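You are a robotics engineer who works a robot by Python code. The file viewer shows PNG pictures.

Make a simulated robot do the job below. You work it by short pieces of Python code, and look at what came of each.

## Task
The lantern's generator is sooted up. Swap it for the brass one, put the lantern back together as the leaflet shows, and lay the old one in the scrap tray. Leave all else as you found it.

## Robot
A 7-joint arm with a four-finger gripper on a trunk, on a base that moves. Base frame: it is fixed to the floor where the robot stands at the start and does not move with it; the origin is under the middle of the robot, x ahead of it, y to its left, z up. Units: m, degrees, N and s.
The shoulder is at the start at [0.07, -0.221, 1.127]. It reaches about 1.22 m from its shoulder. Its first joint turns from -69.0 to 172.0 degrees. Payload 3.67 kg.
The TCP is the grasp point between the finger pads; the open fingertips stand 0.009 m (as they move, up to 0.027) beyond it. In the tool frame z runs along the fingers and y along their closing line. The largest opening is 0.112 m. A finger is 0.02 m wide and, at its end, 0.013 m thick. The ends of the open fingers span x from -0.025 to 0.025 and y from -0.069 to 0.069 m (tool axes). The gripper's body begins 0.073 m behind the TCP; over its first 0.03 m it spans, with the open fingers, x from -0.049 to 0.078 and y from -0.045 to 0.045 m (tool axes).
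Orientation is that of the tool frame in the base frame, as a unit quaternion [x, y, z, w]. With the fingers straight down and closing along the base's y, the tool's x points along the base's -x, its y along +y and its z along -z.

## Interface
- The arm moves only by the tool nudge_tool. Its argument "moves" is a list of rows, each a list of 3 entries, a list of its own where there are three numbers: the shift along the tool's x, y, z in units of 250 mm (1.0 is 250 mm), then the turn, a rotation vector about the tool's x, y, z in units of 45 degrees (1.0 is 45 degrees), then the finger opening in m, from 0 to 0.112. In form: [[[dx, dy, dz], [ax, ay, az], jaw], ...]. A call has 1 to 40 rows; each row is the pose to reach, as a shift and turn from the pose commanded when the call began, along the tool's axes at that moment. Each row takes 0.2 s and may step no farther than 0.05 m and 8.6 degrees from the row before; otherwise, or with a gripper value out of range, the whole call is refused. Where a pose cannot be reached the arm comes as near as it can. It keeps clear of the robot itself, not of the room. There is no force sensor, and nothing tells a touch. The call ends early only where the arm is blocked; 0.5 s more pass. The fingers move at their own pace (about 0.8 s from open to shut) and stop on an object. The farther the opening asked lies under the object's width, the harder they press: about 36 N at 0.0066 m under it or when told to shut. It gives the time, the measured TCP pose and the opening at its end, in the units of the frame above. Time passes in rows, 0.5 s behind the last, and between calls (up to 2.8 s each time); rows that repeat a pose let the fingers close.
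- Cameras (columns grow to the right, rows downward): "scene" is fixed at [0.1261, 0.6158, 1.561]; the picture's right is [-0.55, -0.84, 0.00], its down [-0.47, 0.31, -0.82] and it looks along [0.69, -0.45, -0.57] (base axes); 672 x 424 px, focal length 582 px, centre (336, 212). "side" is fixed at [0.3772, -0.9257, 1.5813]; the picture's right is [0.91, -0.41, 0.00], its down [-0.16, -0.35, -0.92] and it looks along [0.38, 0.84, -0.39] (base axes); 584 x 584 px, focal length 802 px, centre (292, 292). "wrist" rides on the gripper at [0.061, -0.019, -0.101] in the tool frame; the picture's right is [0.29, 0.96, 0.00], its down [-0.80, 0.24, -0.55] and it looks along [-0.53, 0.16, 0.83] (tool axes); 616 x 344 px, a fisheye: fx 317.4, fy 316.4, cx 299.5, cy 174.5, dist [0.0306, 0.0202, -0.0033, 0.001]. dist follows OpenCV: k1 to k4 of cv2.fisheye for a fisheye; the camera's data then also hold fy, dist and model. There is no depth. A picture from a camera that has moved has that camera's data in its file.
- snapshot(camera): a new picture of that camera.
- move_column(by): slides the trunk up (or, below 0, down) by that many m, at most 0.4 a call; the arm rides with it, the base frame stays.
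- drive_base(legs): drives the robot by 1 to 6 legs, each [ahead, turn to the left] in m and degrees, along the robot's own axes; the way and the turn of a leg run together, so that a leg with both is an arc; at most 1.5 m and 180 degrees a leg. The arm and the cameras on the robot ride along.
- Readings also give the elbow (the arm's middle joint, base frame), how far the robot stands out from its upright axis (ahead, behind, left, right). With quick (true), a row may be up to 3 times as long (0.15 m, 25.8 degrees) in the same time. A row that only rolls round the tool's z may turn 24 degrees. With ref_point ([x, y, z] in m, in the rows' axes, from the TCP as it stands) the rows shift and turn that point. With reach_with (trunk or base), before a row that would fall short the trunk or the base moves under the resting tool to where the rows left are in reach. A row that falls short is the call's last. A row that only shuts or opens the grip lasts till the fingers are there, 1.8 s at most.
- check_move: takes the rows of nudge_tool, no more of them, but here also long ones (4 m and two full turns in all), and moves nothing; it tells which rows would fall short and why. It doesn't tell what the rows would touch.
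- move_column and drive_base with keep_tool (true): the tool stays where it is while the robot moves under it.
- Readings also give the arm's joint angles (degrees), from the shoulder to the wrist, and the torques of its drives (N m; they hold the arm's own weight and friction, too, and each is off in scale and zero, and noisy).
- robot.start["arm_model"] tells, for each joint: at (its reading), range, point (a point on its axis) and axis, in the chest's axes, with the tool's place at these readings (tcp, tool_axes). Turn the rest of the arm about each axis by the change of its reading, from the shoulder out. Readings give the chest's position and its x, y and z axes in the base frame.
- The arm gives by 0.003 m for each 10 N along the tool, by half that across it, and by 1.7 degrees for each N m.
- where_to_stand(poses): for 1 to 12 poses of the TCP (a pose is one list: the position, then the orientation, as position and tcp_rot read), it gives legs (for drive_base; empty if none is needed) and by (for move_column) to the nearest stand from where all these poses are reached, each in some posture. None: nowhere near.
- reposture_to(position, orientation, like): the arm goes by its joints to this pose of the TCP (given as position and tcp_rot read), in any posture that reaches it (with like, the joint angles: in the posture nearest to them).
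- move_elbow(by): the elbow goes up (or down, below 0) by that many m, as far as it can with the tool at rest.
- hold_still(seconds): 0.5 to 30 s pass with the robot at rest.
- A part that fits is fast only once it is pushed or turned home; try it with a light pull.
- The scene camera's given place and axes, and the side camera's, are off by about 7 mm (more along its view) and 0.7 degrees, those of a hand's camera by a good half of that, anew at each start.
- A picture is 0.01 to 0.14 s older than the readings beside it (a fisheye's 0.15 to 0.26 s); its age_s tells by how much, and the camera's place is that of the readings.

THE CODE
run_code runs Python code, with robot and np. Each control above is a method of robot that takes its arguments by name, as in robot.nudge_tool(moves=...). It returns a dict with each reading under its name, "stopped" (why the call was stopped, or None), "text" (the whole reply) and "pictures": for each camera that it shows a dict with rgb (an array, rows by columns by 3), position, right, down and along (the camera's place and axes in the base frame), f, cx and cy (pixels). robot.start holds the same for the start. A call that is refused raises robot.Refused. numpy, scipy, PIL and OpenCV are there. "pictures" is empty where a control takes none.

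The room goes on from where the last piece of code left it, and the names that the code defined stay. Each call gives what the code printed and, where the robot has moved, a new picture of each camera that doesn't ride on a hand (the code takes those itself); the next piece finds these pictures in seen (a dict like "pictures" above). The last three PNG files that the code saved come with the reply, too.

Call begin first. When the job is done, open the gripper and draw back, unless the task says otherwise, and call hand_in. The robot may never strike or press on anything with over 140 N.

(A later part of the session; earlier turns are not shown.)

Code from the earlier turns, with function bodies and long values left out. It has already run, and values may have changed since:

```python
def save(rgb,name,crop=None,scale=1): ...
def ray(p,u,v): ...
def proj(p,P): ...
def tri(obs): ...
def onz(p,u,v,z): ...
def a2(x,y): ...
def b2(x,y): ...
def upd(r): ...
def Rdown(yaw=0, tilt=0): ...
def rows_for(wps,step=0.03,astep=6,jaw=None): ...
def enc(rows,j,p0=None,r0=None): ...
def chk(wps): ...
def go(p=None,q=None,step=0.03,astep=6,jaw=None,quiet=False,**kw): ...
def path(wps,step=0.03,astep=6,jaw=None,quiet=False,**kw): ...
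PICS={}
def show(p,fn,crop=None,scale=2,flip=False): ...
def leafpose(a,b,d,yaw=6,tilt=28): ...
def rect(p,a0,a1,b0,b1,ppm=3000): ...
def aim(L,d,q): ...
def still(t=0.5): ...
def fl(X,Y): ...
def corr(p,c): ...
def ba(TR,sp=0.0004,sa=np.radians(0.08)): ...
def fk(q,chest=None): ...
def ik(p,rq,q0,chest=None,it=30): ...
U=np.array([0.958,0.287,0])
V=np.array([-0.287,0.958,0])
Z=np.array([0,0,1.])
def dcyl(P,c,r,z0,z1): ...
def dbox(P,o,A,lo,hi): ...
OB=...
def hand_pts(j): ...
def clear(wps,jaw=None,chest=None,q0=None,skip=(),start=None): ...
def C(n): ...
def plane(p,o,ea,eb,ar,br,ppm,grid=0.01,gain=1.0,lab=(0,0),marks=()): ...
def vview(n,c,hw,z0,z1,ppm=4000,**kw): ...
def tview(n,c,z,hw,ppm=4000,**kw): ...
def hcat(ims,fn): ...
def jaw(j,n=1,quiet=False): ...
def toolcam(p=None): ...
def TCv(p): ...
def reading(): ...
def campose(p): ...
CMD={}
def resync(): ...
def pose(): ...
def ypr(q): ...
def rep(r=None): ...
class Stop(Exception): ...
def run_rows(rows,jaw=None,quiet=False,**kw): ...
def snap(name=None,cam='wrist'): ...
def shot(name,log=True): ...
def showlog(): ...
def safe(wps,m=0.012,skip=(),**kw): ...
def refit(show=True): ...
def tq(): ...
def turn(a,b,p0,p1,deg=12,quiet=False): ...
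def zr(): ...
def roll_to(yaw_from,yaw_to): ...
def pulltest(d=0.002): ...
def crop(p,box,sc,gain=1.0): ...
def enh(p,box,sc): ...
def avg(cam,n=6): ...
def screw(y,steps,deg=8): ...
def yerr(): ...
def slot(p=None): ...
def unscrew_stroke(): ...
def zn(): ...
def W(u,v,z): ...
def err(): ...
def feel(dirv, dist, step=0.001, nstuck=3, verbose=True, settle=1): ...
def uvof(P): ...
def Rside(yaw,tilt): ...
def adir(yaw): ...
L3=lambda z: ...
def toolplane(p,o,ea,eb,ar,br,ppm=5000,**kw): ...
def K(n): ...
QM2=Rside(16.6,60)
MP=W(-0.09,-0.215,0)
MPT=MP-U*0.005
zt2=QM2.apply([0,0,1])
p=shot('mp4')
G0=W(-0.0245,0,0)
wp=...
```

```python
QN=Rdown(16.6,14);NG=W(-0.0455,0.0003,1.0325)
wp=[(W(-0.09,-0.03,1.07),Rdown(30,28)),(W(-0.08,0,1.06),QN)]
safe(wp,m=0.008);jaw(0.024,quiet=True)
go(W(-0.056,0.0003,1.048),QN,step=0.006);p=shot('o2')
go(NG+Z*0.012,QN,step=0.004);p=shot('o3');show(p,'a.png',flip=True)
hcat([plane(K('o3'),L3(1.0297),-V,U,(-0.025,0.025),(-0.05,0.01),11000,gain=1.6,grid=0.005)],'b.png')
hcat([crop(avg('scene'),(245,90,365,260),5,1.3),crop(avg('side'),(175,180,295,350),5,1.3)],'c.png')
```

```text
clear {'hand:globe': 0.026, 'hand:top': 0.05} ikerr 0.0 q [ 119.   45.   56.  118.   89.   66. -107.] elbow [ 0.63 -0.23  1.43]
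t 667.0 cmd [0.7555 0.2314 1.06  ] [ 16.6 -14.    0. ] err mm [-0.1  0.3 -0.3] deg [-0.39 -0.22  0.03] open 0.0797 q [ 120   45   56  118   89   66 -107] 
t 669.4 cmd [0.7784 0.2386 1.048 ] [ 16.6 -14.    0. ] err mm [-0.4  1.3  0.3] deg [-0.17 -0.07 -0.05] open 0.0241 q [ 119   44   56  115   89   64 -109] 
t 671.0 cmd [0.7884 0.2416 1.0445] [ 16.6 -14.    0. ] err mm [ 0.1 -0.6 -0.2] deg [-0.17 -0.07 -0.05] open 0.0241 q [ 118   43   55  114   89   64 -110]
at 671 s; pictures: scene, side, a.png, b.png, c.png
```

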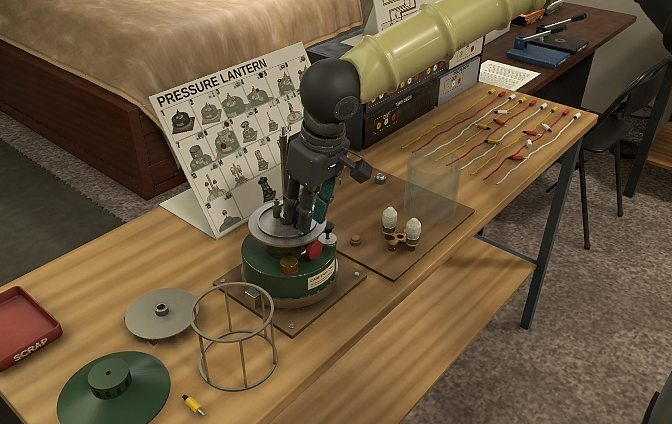

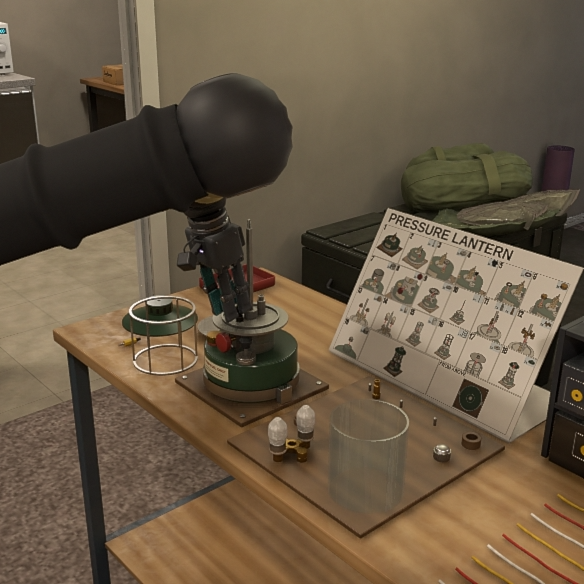

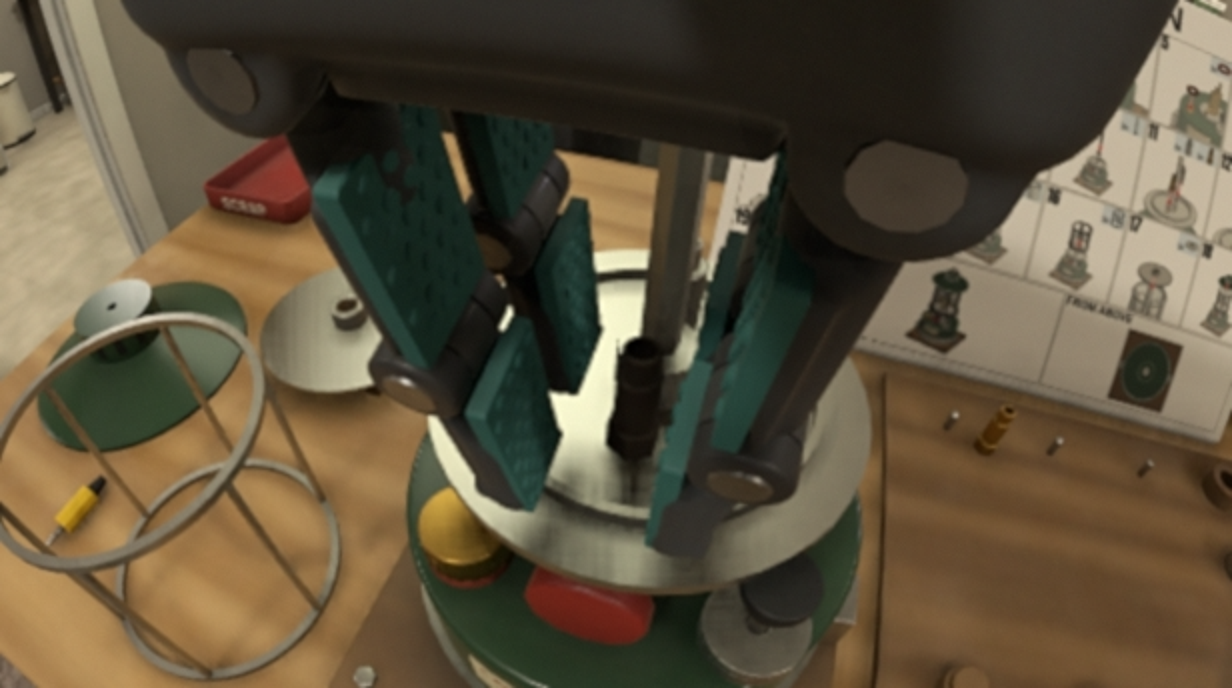

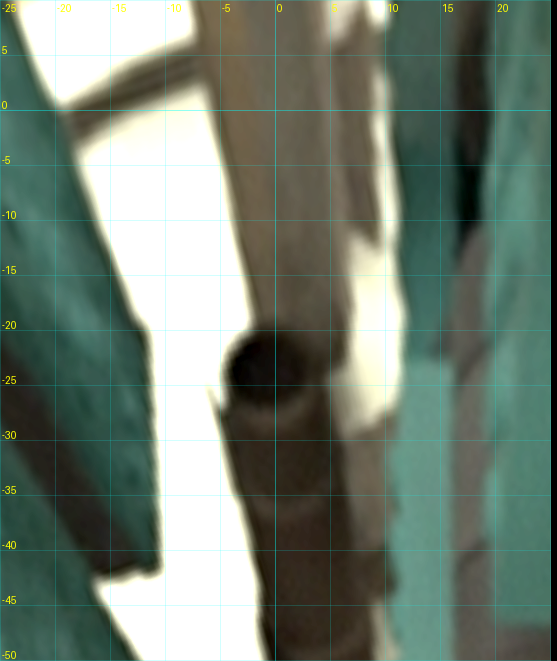

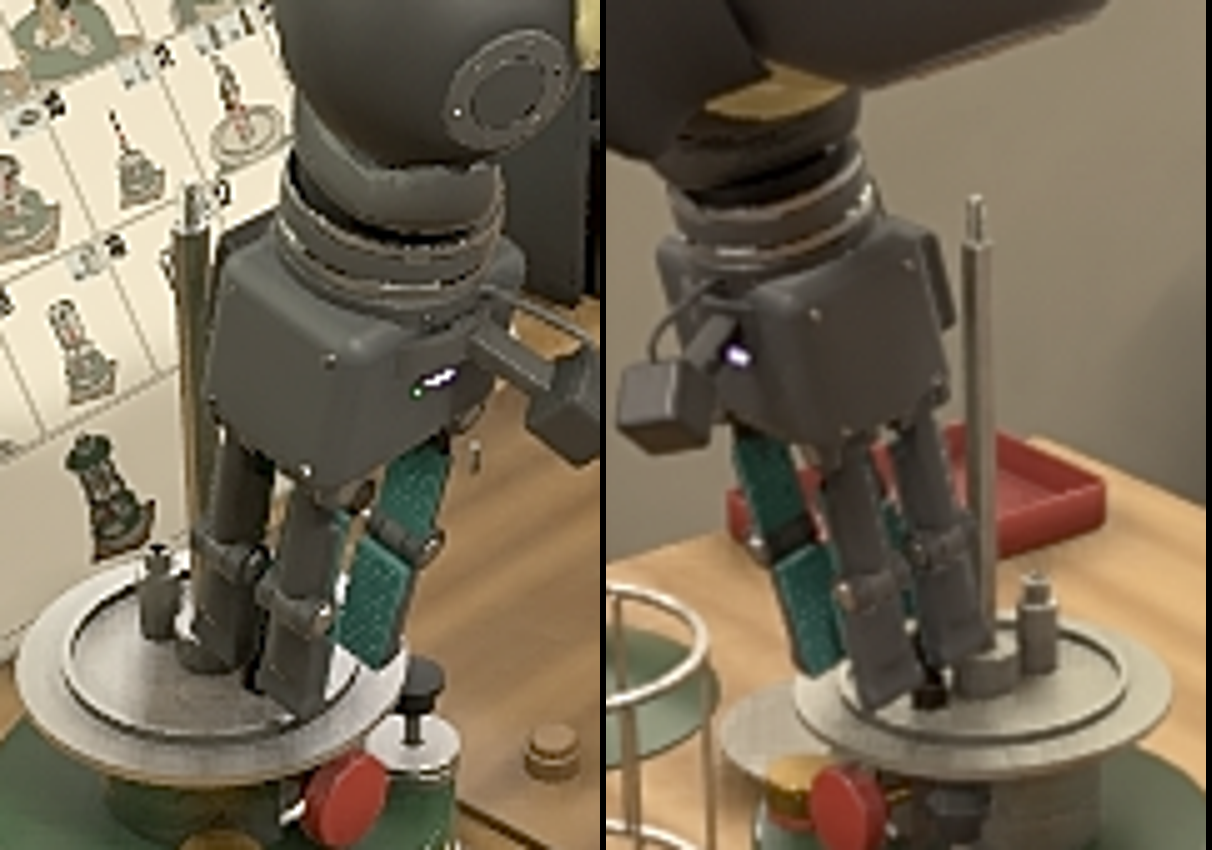

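```python
NG=W(-0.0445,0.0004,1.0325)
go(NG+Z*0.012,QN,quiet=True);go(NG+Z*0.004,QN,step=0.003,quiet=True);hit=feel(-Z,0.004,step=0.001,nstuck=3)
p=shot('o4');jaw(0.015,quiet=True);jaw(0.0,2);p=shot('o5',False);show(p,'a.png',flip=True);S_o5=avg('scene');D_o5=avg('side')
hit=feel(Z,0.006,step=0.001,nstuck=6);print(tq())
p=shot('o6',False);show(p,'b.png',flip=True)
hcat([crop(S_o5,(265,180,335,250),5.5,1.3),crop(avg('scene'),(265,180,335,250),5.5,1.3),crop(D_o5,(205,270,275,340),5.5,1.3),crop(avg('side'),(205,270,275,340),5.5,1.3)],'c.png')
```

```text
feel 0.2* 1.4* 1.1* 1.3* free
t 675.1 cmd [0.7894 0.242  1.0325] [ 16.6 -14.    0. ] err mm [-0.6 -0.3  0.4] deg [-0.17 -0.07 -0.05] open 0.0241 q [ 117   43   56  114   88   64 -109] 
t 677.0 cmd [0.7894 0.242  1.0325] [ 16.6 -14.    0. ] err mm [-0.7 -0.4  0.9] deg [-0.17 -0.07 -0.05] open 0.0117 q [ 117   43   56  114   88   64 -109] 
feel 0.3* 0.1* 3.2* 0.4* 1.0* 0.7* free
t 680.7 cmd [0.7894 0.242  1.0385] [ 16.6 -14.    0. ] err mm [ 0.3 -1.3  0.6] deg [-0.17 -0.07 -0.05] open 0.0117 q [ 117   43   56  113   89   64 -109] 
[32.98 -9.41 12.   -3.46  0.19 -0.74  0.11]
at 681 s; pictures: scene, side, a.png, b.png, c.png
```

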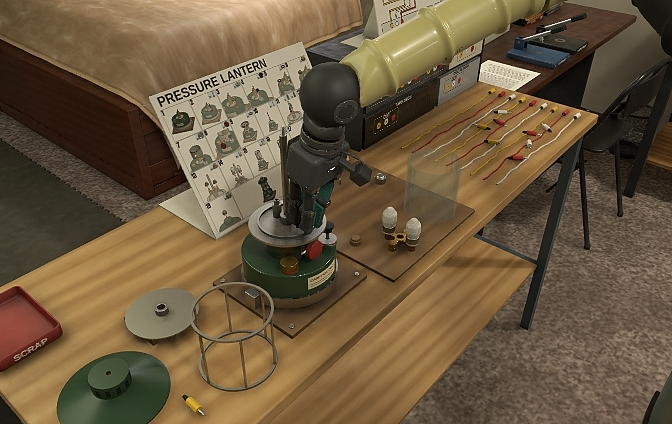

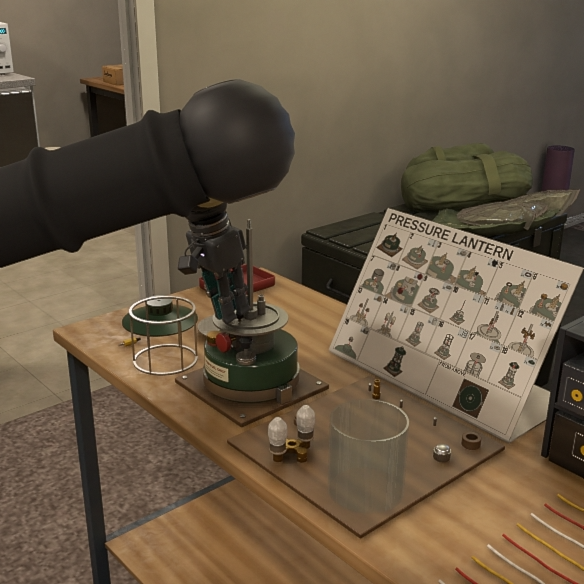

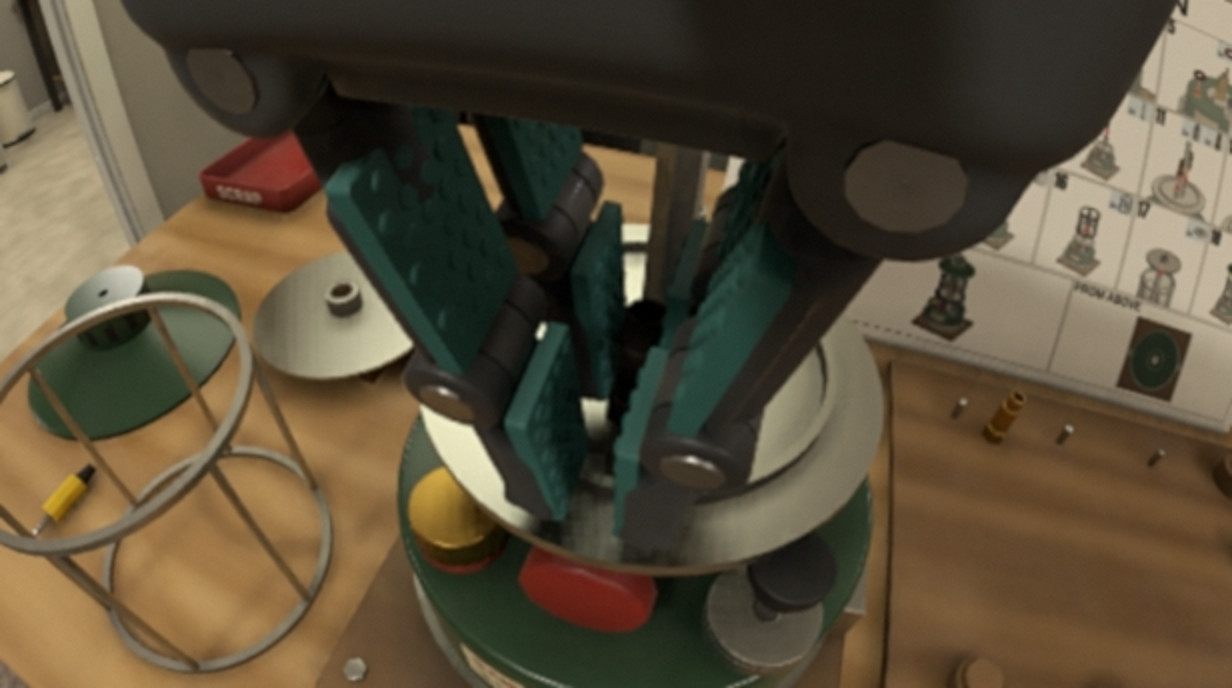

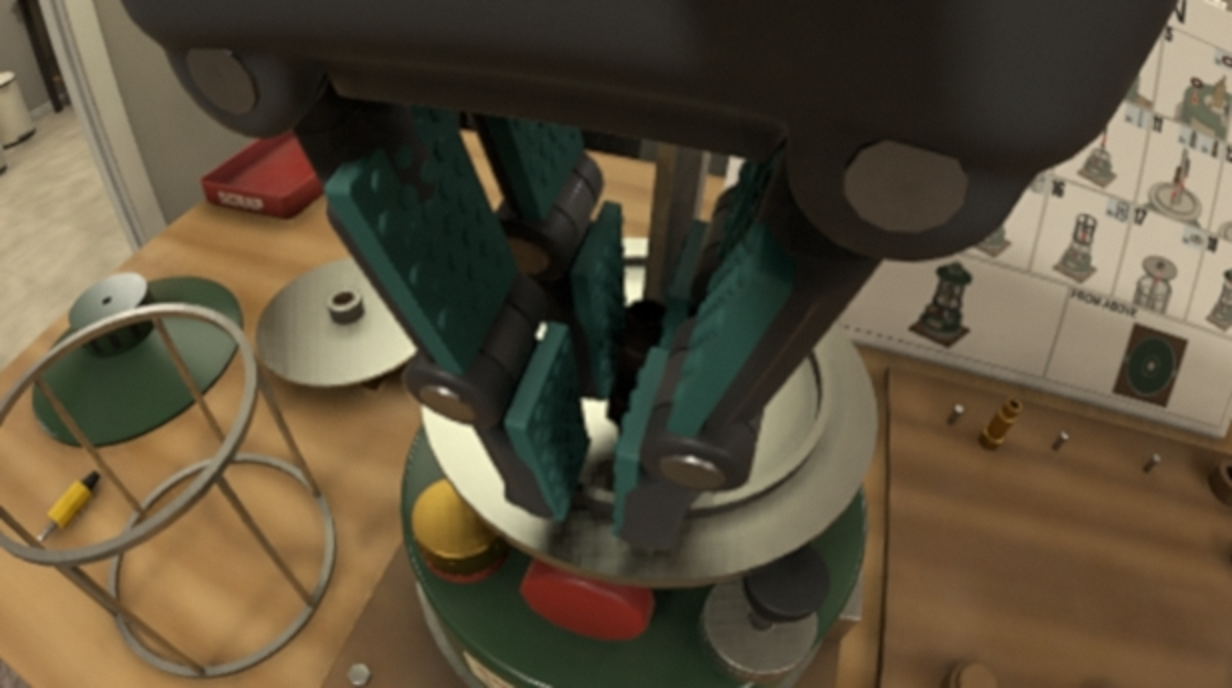

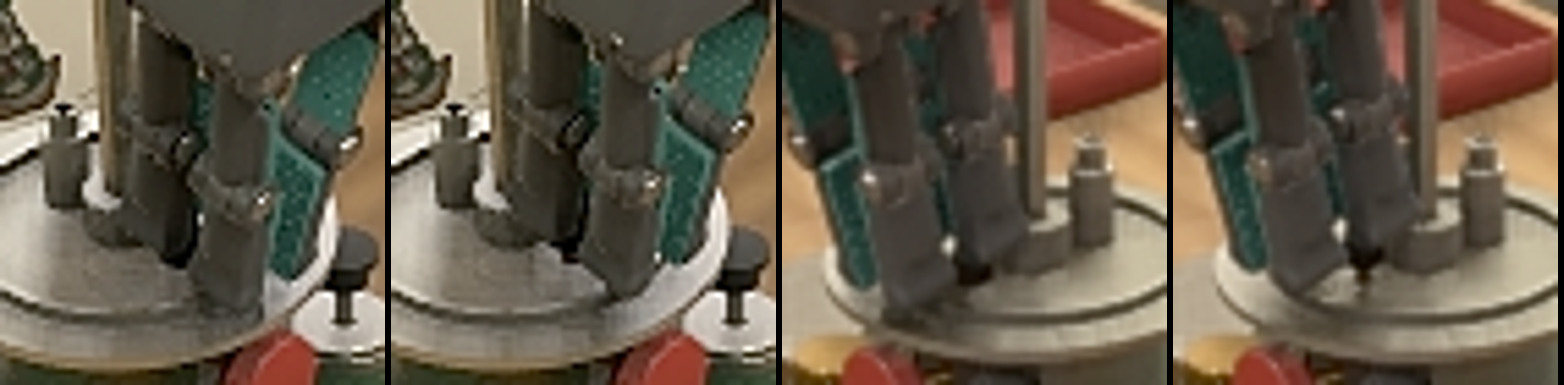

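```python
OS={};OD={}
for dz in [9,12,15,20,30]:
    go(NG+Z*dz*1e-3,QN,step=0.002);shot('ou%d'%dz,False);OS[dz]=avg('scene');OD[dz]=avg('side')
hcat([crop(OD[dz],(222,295,257,330),9,1.3) for dz in[9,12,15,20,30]],'a.png')
hcat([crop(OS[dz],(280,197,315,232),9,1.3) for dz in[9,12,15,20,30]],'b.png')
hcat([crop(PICS['ou%d'%dz],(270,80,340,210),4.4,2).rotate(180) for dz in[9,12,15,20,30]],'c.png')
```

```text
t 682.0 cmd [0.7894 0.242  1.0415] [ 16.6 -14.    0. ] err mm [0.3 0.3 0.6] deg [-0.17 -0.07 -0.05] open 0.0117 q [ 117   44   56  114   89   64 -110] 
t 683.2 cmd [0.7894 0.242  1.0445] [ 16.6 -14.    0. ] err mm [ 0.7 -0.6 -0.3] deg [-0.17 -0.07 -0.05] open 0.0117 q [ 118   43   56  113   89   64 -110] 
t 684.5 cmd [0.7894 0.242  1.0475] [ 16.6 -14.    0. ] err mm [ 1.  -0.2  0.8] deg [-0.17 -0.07 -0.05] open 0.0117 q [ 118   44   56  113   90   65 -110] 
t 686.0 cmd [0.7894 0.242  1.0525] [ 16.6 -14.    0. ] err mm [ 1.2 -0.9  0.6] deg [-0.17 -0.07 -0.05] open 0.0117 q [ 118   44   56  113   90   65 -110] 
t 688.1 cmd [0.7894 0.242  1.0625] [ 16.6 -14.    0. ] err mm [-0.2 -1.6  0.2] deg [-0.17 -0.07 -0.05] open 0.0117 q [ 119   44   57  113   91   66 -110]
at 689 s; pictures: scene, side, a.png, b.png, c.png
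```

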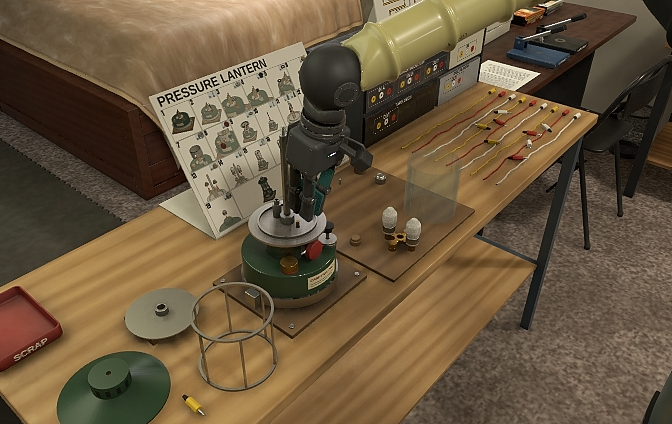

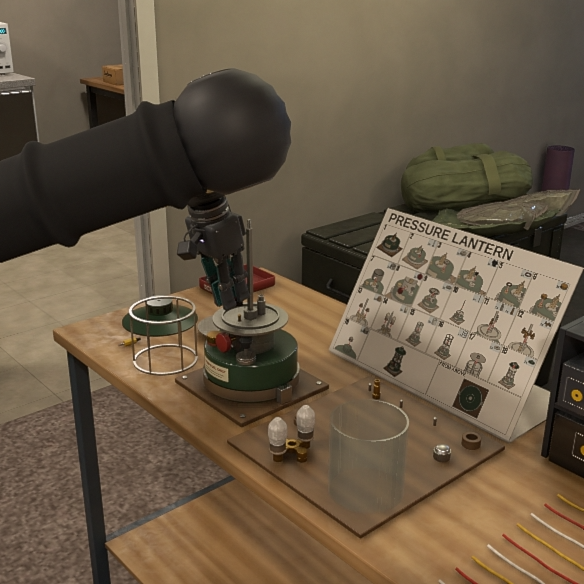

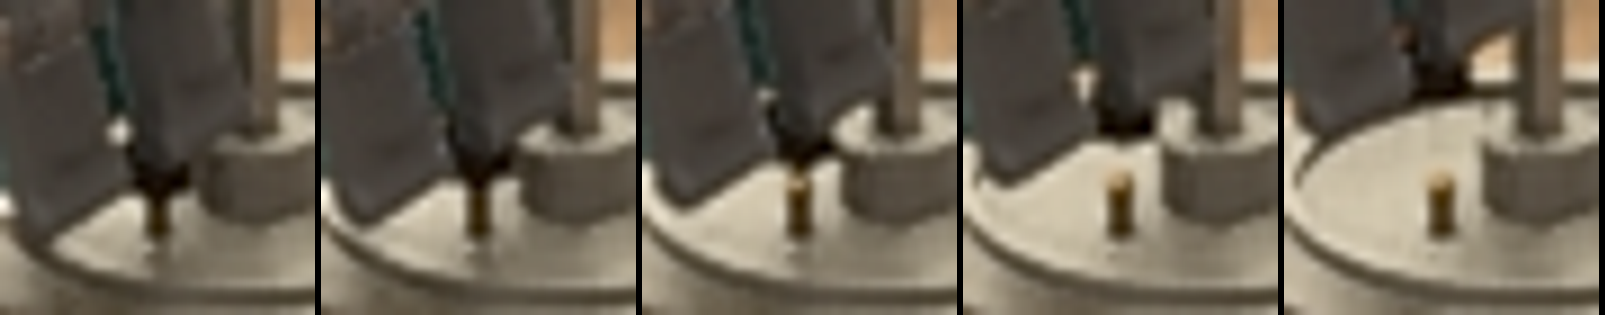

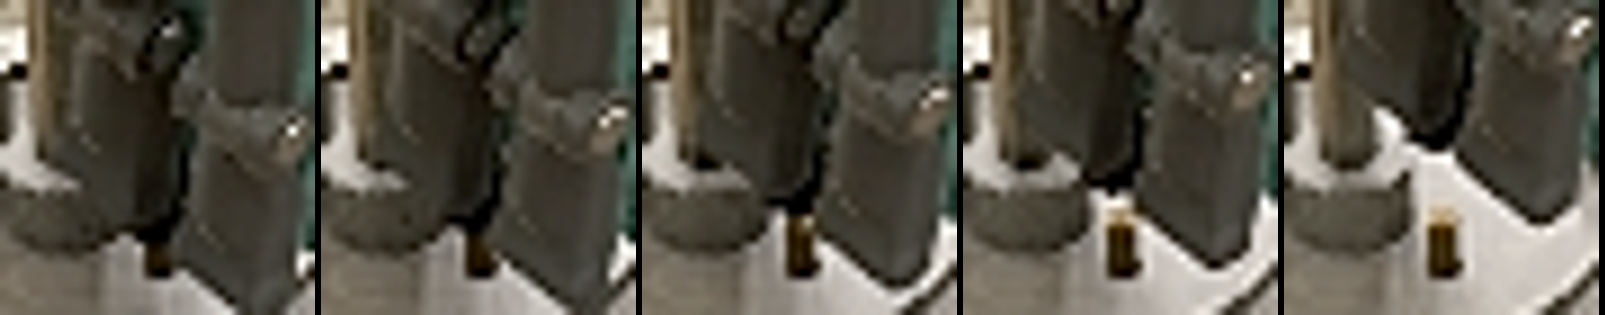

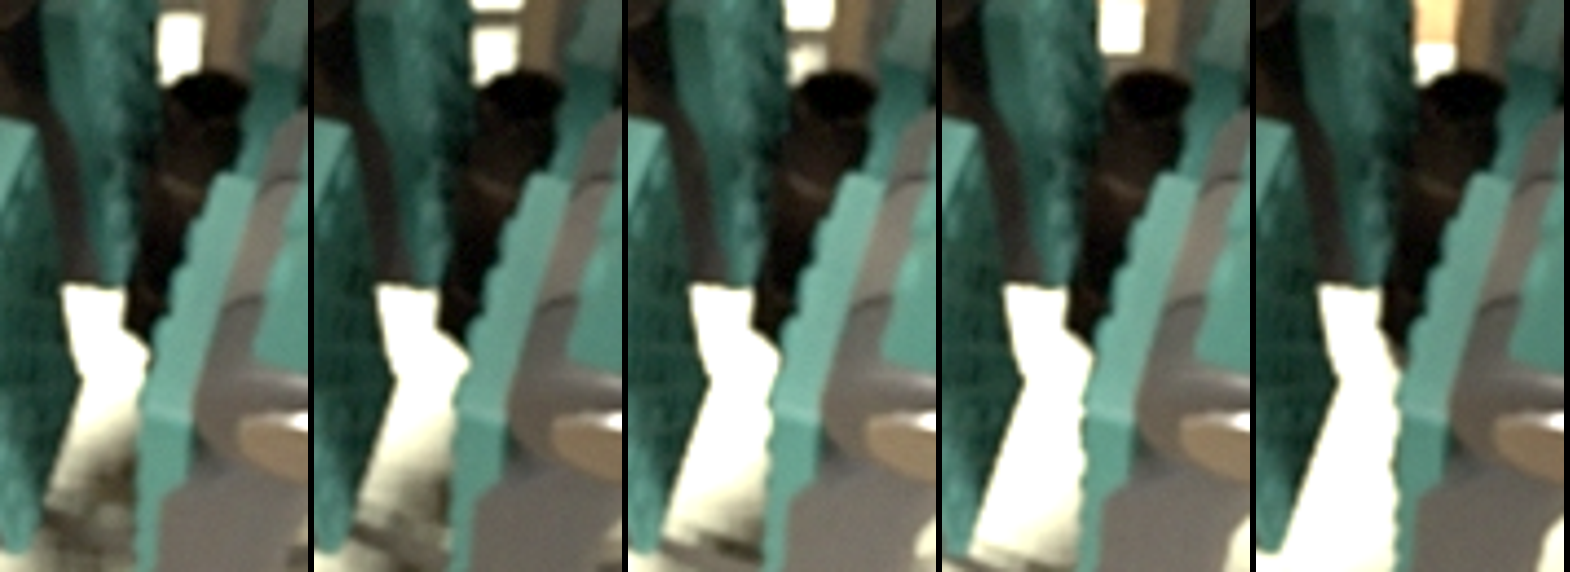

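```python
OP=W(0.04,-0.27,0);OPT=OP-U*0.020
go(NG+Z*0.04-U*0.03,QN,step=0.008);shot('ou40')
wp=[(W(-0.08,-0.1,1.08),QN),(W(0.0,-0.22,1.06),QN),(OPT+Z*1.0,QN),(OPT+Z*0.925,QN)]
safe(wp,m=0.01)
go(OPT+Z*0.909,QN,step=0.004);hit=feel(-Z,0.014,nstuck=2)
p=shot('op1',False);show(p,'a.png',flip=True)
```

```text
t 689.9 cmd [0.7606 0.2334 1.0725] [ 16.6 -14.    0. ] err mm [ 0.2 -2.   1.4] deg [-0.17 -0.07 -0.05] open 0.0117 q [ 121   45   56  118   90   66 -108] 
clear {'hand:globe': 0.025, 'hand:top': 0.04, 'hand:table': 0.028, 'hand:globeT': 0.002, 'hand:maniT': 0.043} ikerr 0.0 q [ 111.   60.   49.   99.   87.   55. -138.] elbow [ 0.58 -0.34  1.33]
Traceback (most recent call last):
  File "code73", line 5, in <module>
    safe(wp,m=0.01)
    ~~~~^^^^^^^^^^^
  File "code18", line 41, in safe
    if c<m: raise Stop('too near')
            ^^^^^^^^^^^^^^^^^^^^^^
Stop: too near
at 690 s; pictures: scene, side
```

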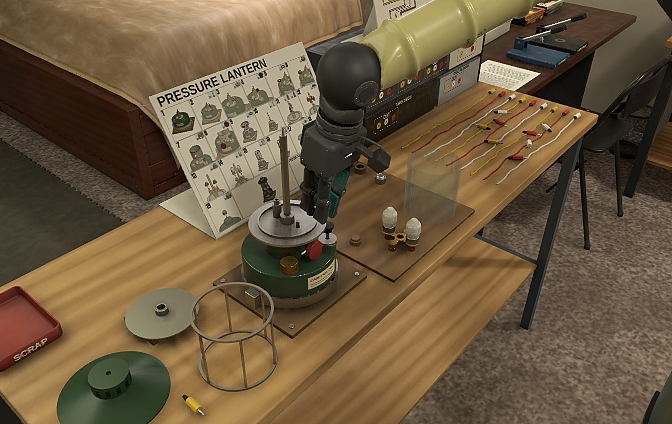

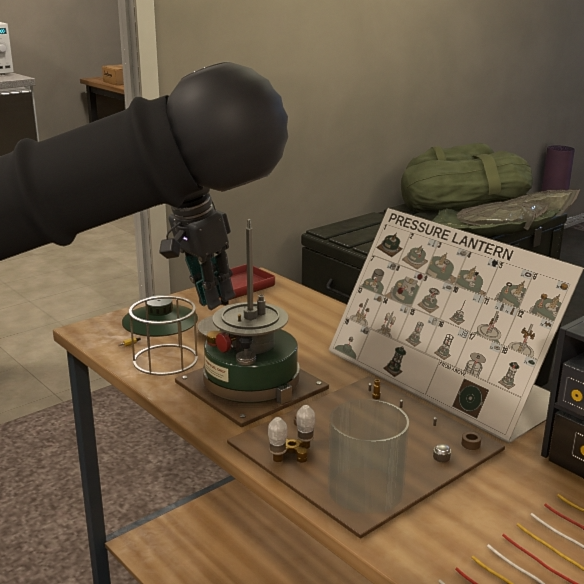

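```python
OP=W(0.08,-0.285,0);QO=Rdown(-20,14);OPT=OP-adir(-20)*0.020
wp=[(W(-0.08,-0.1,1.08),QN),(W(0.02,-0.21,1.06),QO),(OPT+Z*1.0,QO),(OPT+Z*0.925,QO)]
clear(wp+[(OPT+Z*0.9025,QO)])
safe(wp,m=0.015)
go(OPT+Z*0.909,QO,step=0.004);hit=feel(-Z,0.014,nstuck=2)
p=shot('op1',False);show(p,'a.png',flip=True)
```

```text
clear {'hand:globe': 0.025, 'hand:top': 0.04, 'hand:table': 0.006, 'hand:globeT': 0.043, 'hand:maniT': 0.03} ikerr 0.0 q [ 108.   52.   48.   91.   86.   59. -101.] elbow [ 0.63 -0.28  1.33]
clear {'hand:globe': 0.025, 'hand:top': 0.04, 'hand:table': 0.028, 'hand:globeT': 0.045} ikerr 0.0 q [ 110.   53.   48.   91.   87.   61. -102.] elbow [ 0.62 -0.29  1.34]
t 694.4 cmd [0.9717 0.0112 0.925 ] [-20. -14.  -0.] err mm [1.1 0.  1. ] deg [-0.13 -0.08  0.15] open 0.0117 q [ 110   53   48   91   87   61 -102] 
t 696.3 cmd [0.9717 0.0112 0.909 ] [-20. -14.  -0.] err mm [0.7 0.6 1.4] deg [-0.16 -0.08  0.38] open 0.0117 q [ 108   53   48   91   86   60 -101] 
feel -0.2 1.6* 1.4* 0.7* 1.4* 1.2* -0.3* 1.5* 0.0 0.0 STUCK
t 701.6 cmd [0.9717 0.0112 0.899 ] [-20. -14.  -0.] err mm [1.2 0.  4.1] deg [-0.14 -0.08  0.26] open 0.0117 q [ 108   52   48   91   86   59 -101]
at 702 s; pictures: scene, side, a.png
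```

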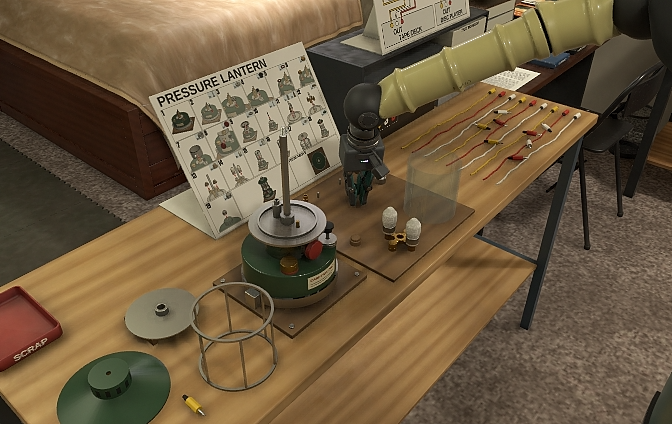

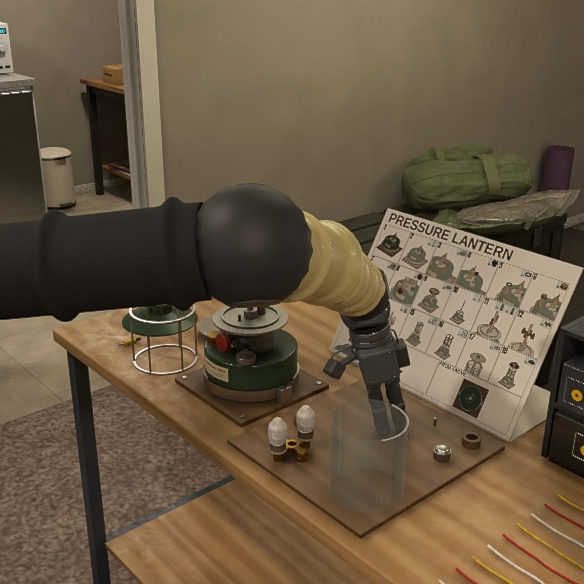

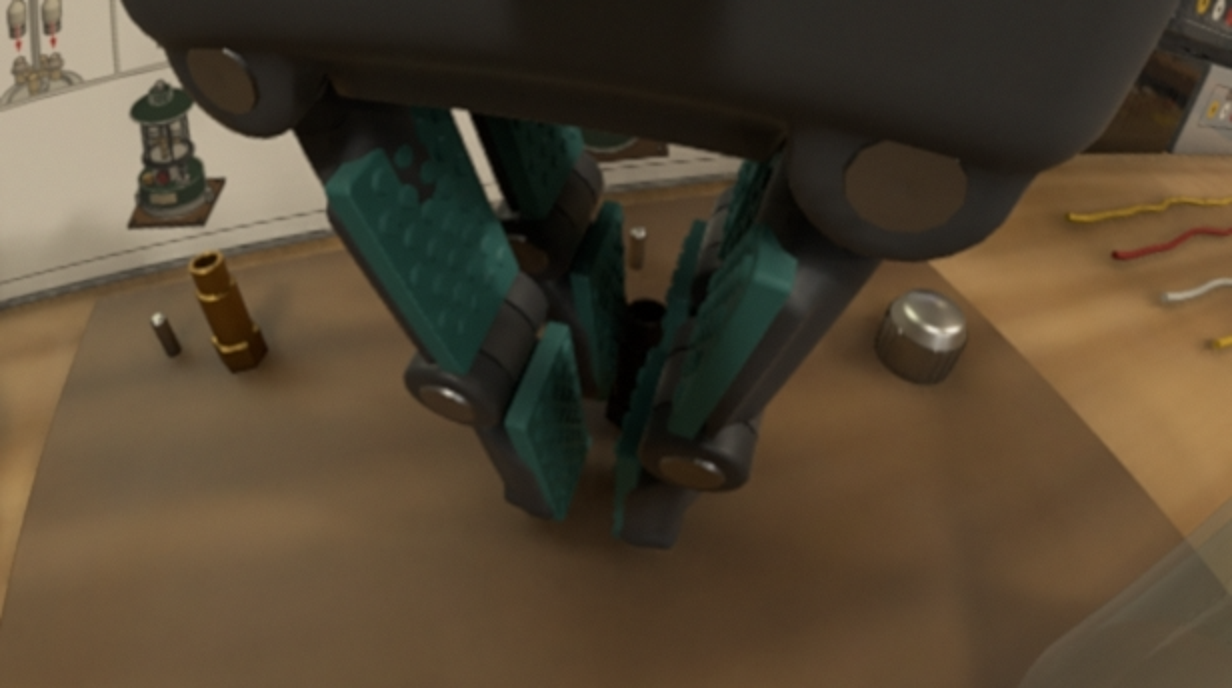

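```python
go(OPT+Z*0.9012,QO,quiet=True);jaw(0.0145,quiet=True);jaw(0.024,quiet=True);shot('op2',False)
OLDG=(OPT+Z*0.9015,QO)
go(OPT+Z*0.9135,QO,step=0.003,quiet=True);shot('op3')
go(OPT+Z*0.96,QO,step=0.008);p=shot('op4');show(p,'a.png',flip=True)
OB['oldT']=lambda P:dcyl(P,OP,0.008,0.86,0.901)
NP=np.array([1.011,0.1157,0]);print(uvof(NP))
safe([(NP-adir(16.6)*0.035+Z*0.96,QN),(NP-adir(16.6)*0.035+Z*0.935,QN)],m=0.008,jaw=0.05);shot('w0')
QW=Rdown(48,14)
safe([(NP-adir(48)*0.035+Z*0.935,QW)],m=0.008);shot('w1')
hcat([plane(K(n),NP+Z*0.8995,-V,U,(-0.035,0.02),(-0.035,0.025),11000,gain=1.5,grid=0.005) for n in['w0','w1']],'b.png')
hcat([plane(K(n),NP+Z*0.8745,-V,U,(-0.035,0.02),(-0.02,0.03),11000,gain=1.5,grid=0.005) for n in['w0','w1']],'c.png')
```

```text
t 708.0 cmd [0.9717 0.0112 0.96  ] [-20. -14.  -0.] err mm [0.3 1.  0.7] deg [-0.03 -0.1   0.28] open 0.0237 q [ 112   53   48   92   88   63 -103] 
[ 0.1316 -0.1842  0.    ]
clear {'hand:table': 0.042, 'hand:oldT': 0.038} ikerr 0.0 q [ 107.   48.   52.   90.   92.   55. -137.] elbow [ 0.64 -0.25  1.34]
t 710.5 cmd [0.9775 0.1057 0.935 ] [ 16.6 -14.    0. ] err mm [ 0.6 -0.1  0.1] deg [-0.12  0.16  0.19] open 0.0497 q [ 106   48   53   90   92   56 -137] 
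clear {'hand:table': 0.042, 'hand:oldT': 0.041} ikerr 0.0273 q [  99.   53.   64.   86.   96.   58. -172.] elbow [ 0.63 -0.28  1.29]
t 712.6 cmd [0.9876 0.0897 0.935 ] [ 48. -14.   0.] err mm [-0.7  2.3  0.6] deg [-0.13 -0.34 -3.39] open 0.0497 q [ 100   53   63   87   96   58 -172]
at 713 s; pictures: scene, side, a.png, b.png, c.png
```

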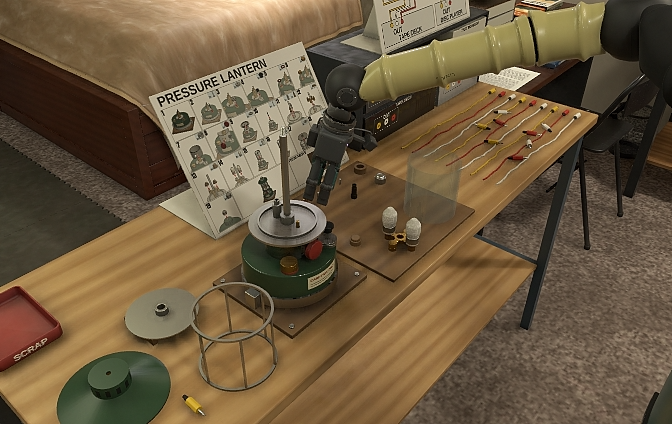

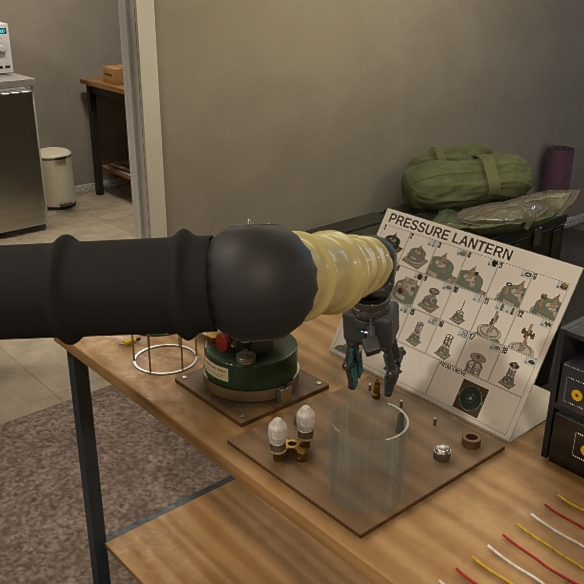

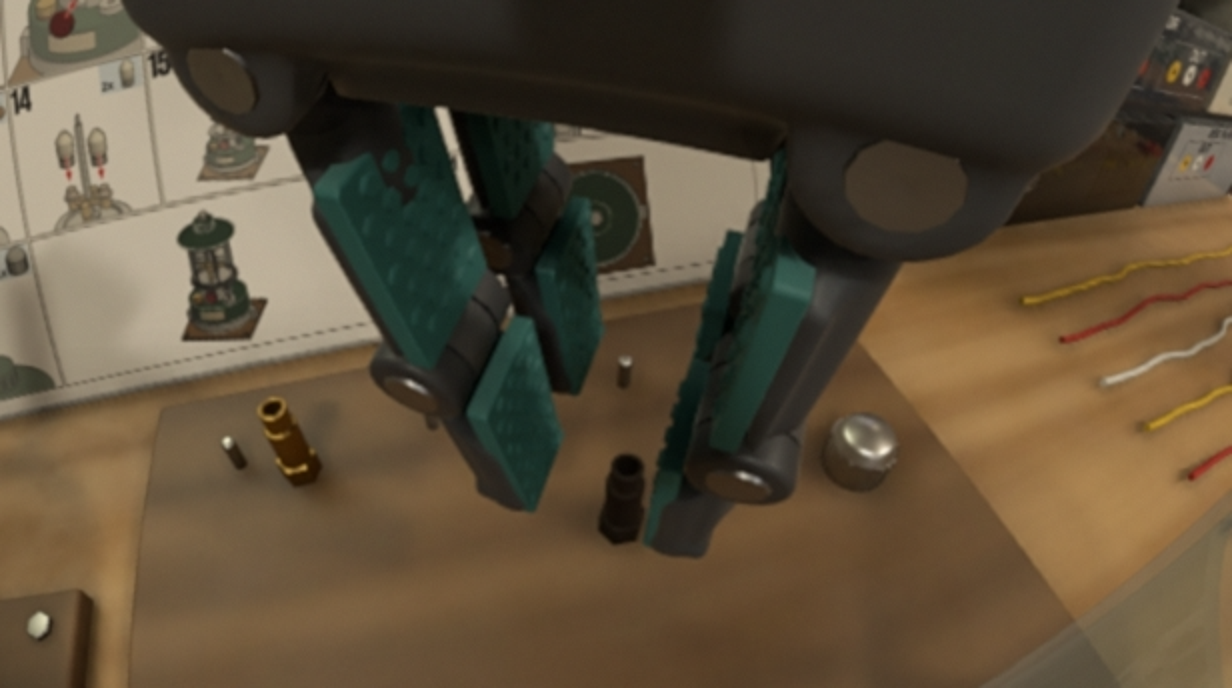

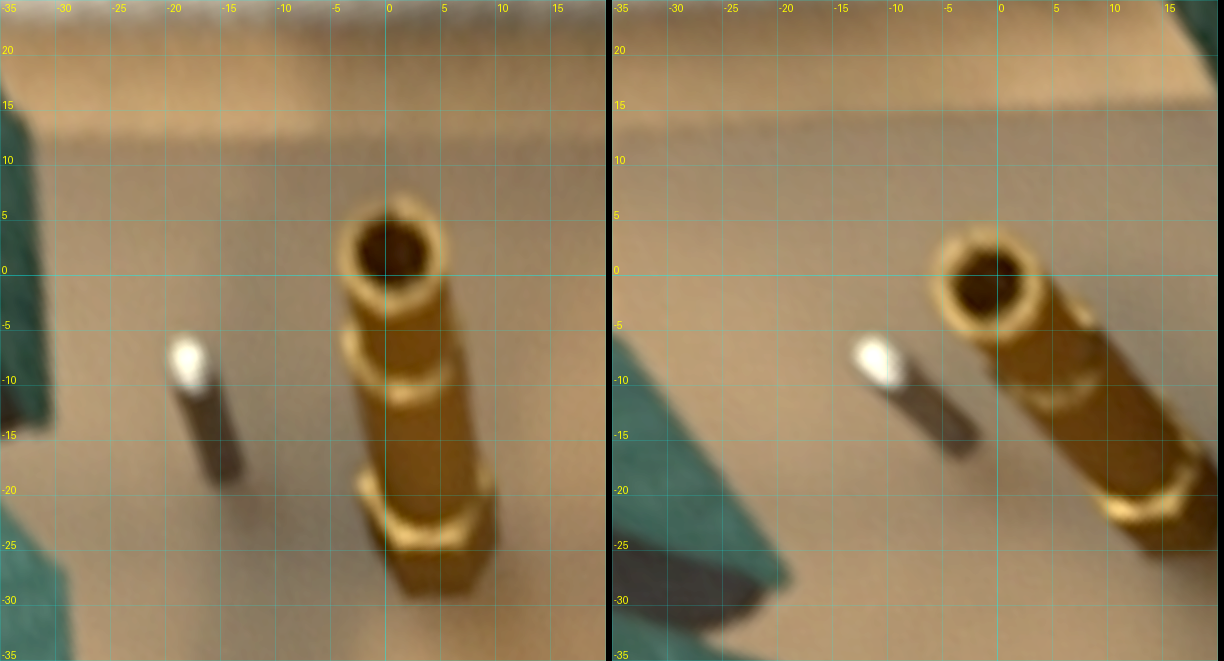

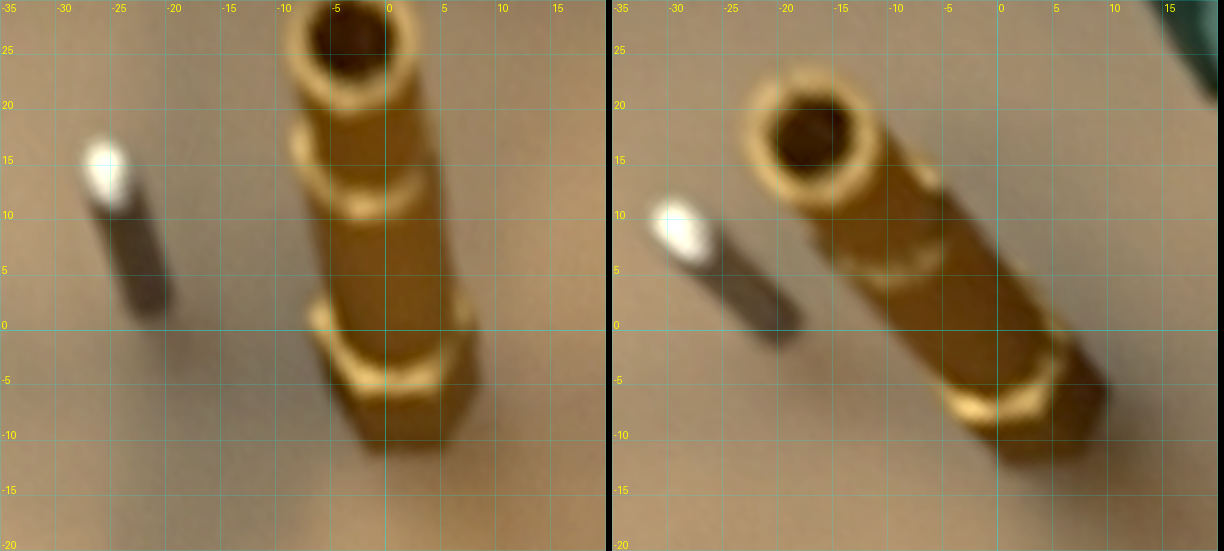

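```python
YW=39;QW=Rdown(YW,14);AW=adir(YW);BW=np.cross(Z,AW)
NP2=NP+0.0008*U-0.0008*V
go(NP2-AW*0.03+Z*0.94,Rdown(30,14));still();rep()
e=np.degrees((reading()[1]*CMD['r'].inv()).as_rotvec())
if np.abs(e).max()>0.8: print('resync');resync()
go(NP2-AW*0.02+Z*0.935,QW,step=0.01);jaw(0.024,quiet=True)
def inhand(n,dz,ppm=14000,gain=2.0):
    # level plane at the generator's top, in axes of the hand's heading, origin at the nominal axis
    p=PICS[n];t,r=p['cmd'];a=r.apply([-1,0,0]);a[2]=0;a/=np.linalg.norm(a)
    return plane(K(n),t+a*0.020+Z*(-0.0015-dz),np.cross(a,Z),a,(-0.012,0.012),(-0.03,0.01),ppm,gain=gain,grid=0.002)
go(NP2-AW*0.02+Z*0.9135,QW,step=0.004);shot('w2')
hcat([inhand('o3',0.012),inhand('op3',0.012,gain=3),inhand('w2',0.012),inhand('o5',0,gain=4)],'a.png')
```

```text
t 714.2 cmd [0.9887 0.0963 0.94  ] [ 30. -14.   0.] err mm [0.7 1.6 2. ] deg [ 0.07 -0.15 -3.67] open 0.0497 q [ 102   51   61   88   92   58 -150] 
t 714.7 cmd [0.9887 0.0963 0.94  ] [ 30. -14.   0.] err mm [0.7 1.5 1.7] deg [ 0.08 -0.26 -3.56] open 0.0497 q [ 102   51   61   88   92   58 -150] 
resync
t 715.7 cmd [0.9965 0.1026 0.935 ] [ 39. -14.  -0.] err mm [1.8 0.2 1.1] deg [0.13 0.02 0.22] open 0.0497 q [ 101   51   62   85   95   58 -166] 
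t 717.9 cmd [0.9965 0.1026 0.9135] [ 39. -14.  -0.] err mm [-1.   0.4 -0.6] deg [0.23 0.06 0.23] open 0.0235 q [  99   50   62   85   95   56 -166]
at 718 s; pictures: scene, side, a.png
```

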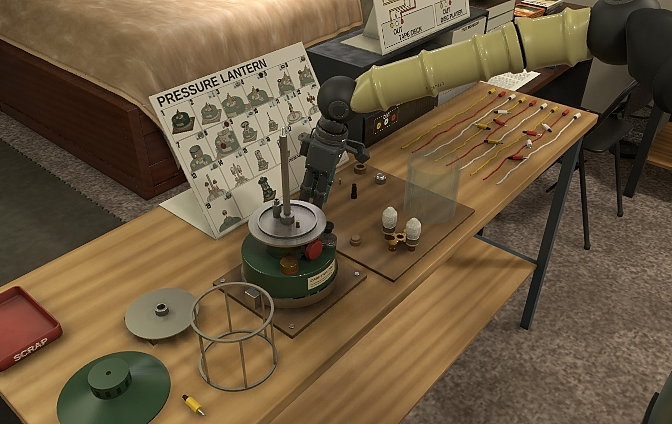

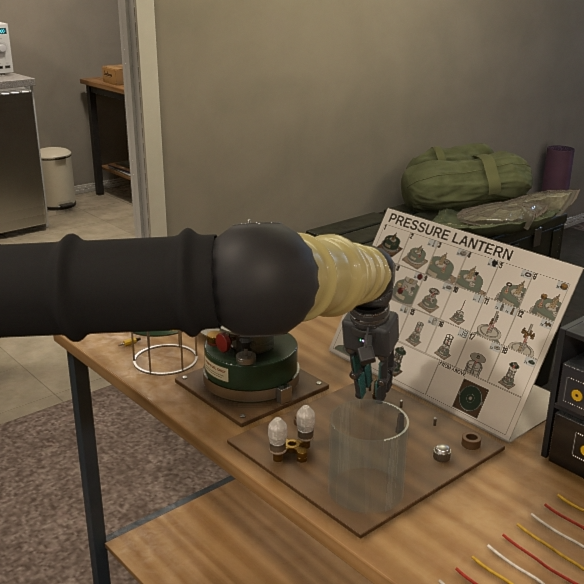

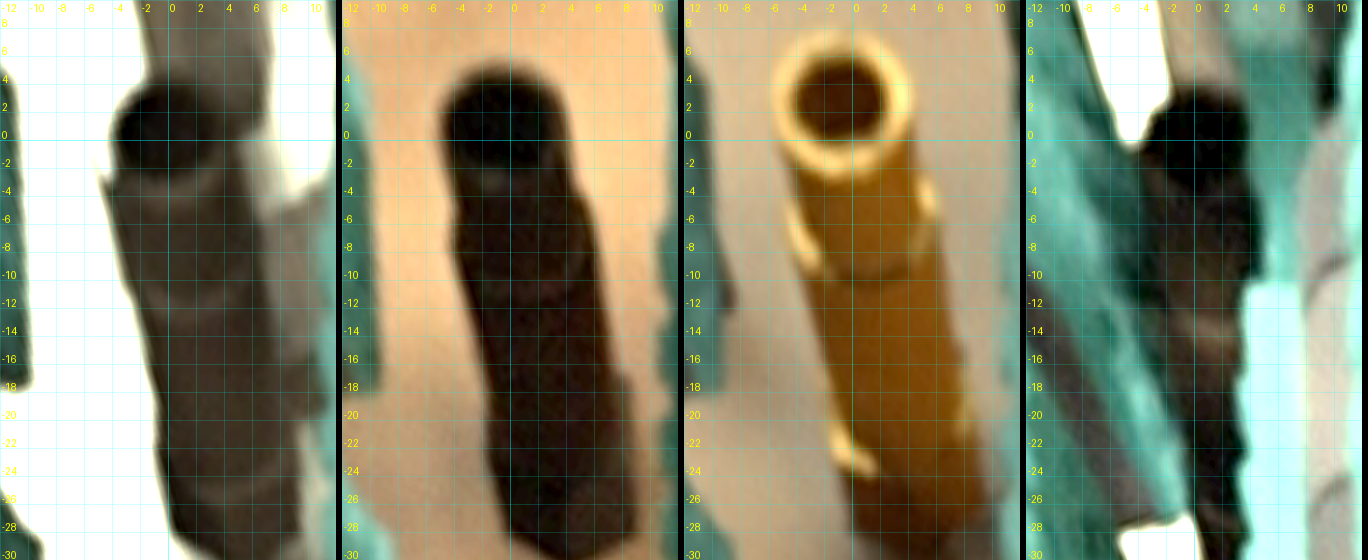

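```python
WG=NP2-AW*0.019+BW*0.0007
go(WG+Z*0.9145,QW,quiet=True);go(WG+Z*0.906,QW,step=0.003,quiet=True);hit=feel(-Z,0.003,step=0.001,nstuck=2)
shot('w3');jaw(0.016,quiet=True);jaw(0.0125,quiet=True);jaw(0.0,2);shot('w4',False)
hit=feel(Z,0.006,step=0.001,nstuck=5)
go(WG+Z*0.93,QW,step=0.004);p=shot('w5');show(p,'b.png',flip=True)
hcat([inhand('o4',0,gain=3),inhand('w3',0),inhand('w4',0),inhand('w5',0),inhand('ou15',0,gain=4)],'a.png')
```

```text
feel 0.8* -0.1 1.8 free
t 721.1 cmd [0.9968 0.1038 0.903 ] [ 39. -14.  -0.] err mm [-1.1 -0.3 -0.4] deg [0.23 0.06 0.23] open 0.0235 q [  98   50   62   84   95   55 -166] 
t 723.6 cmd [0.9968 0.1038 0.903 ] [ 39. -14.  -0.] err mm [-0.7 -0.4  0.7] deg [0.25 0.06 0.13] open 0.0115 q [  98   50   62   84   95   55 -166] 
feel 0.3 0.5* 1.8* 0.1* 2.2* 0.2* free
t 727.3 cmd [0.9968 0.1038 0.909 ] [ 39. -14.  -0.] err mm [-1.8  1.3 -0.2] deg [0.25 0.06 0.13] open 0.0115 q [  99   50   62   85   95   56 -166] 
t 729.2 cmd [0.9968 0.1038 0.93  ] [ 39. -14.  -0.] err mm [-0.9 -0.9  0.5] deg [-0.13  0.05  0.2 ] open 0.0115 q [  99   51   64   85   94   58 -166]
at 730 s; pictures: scene, side, b.png, a.png
```

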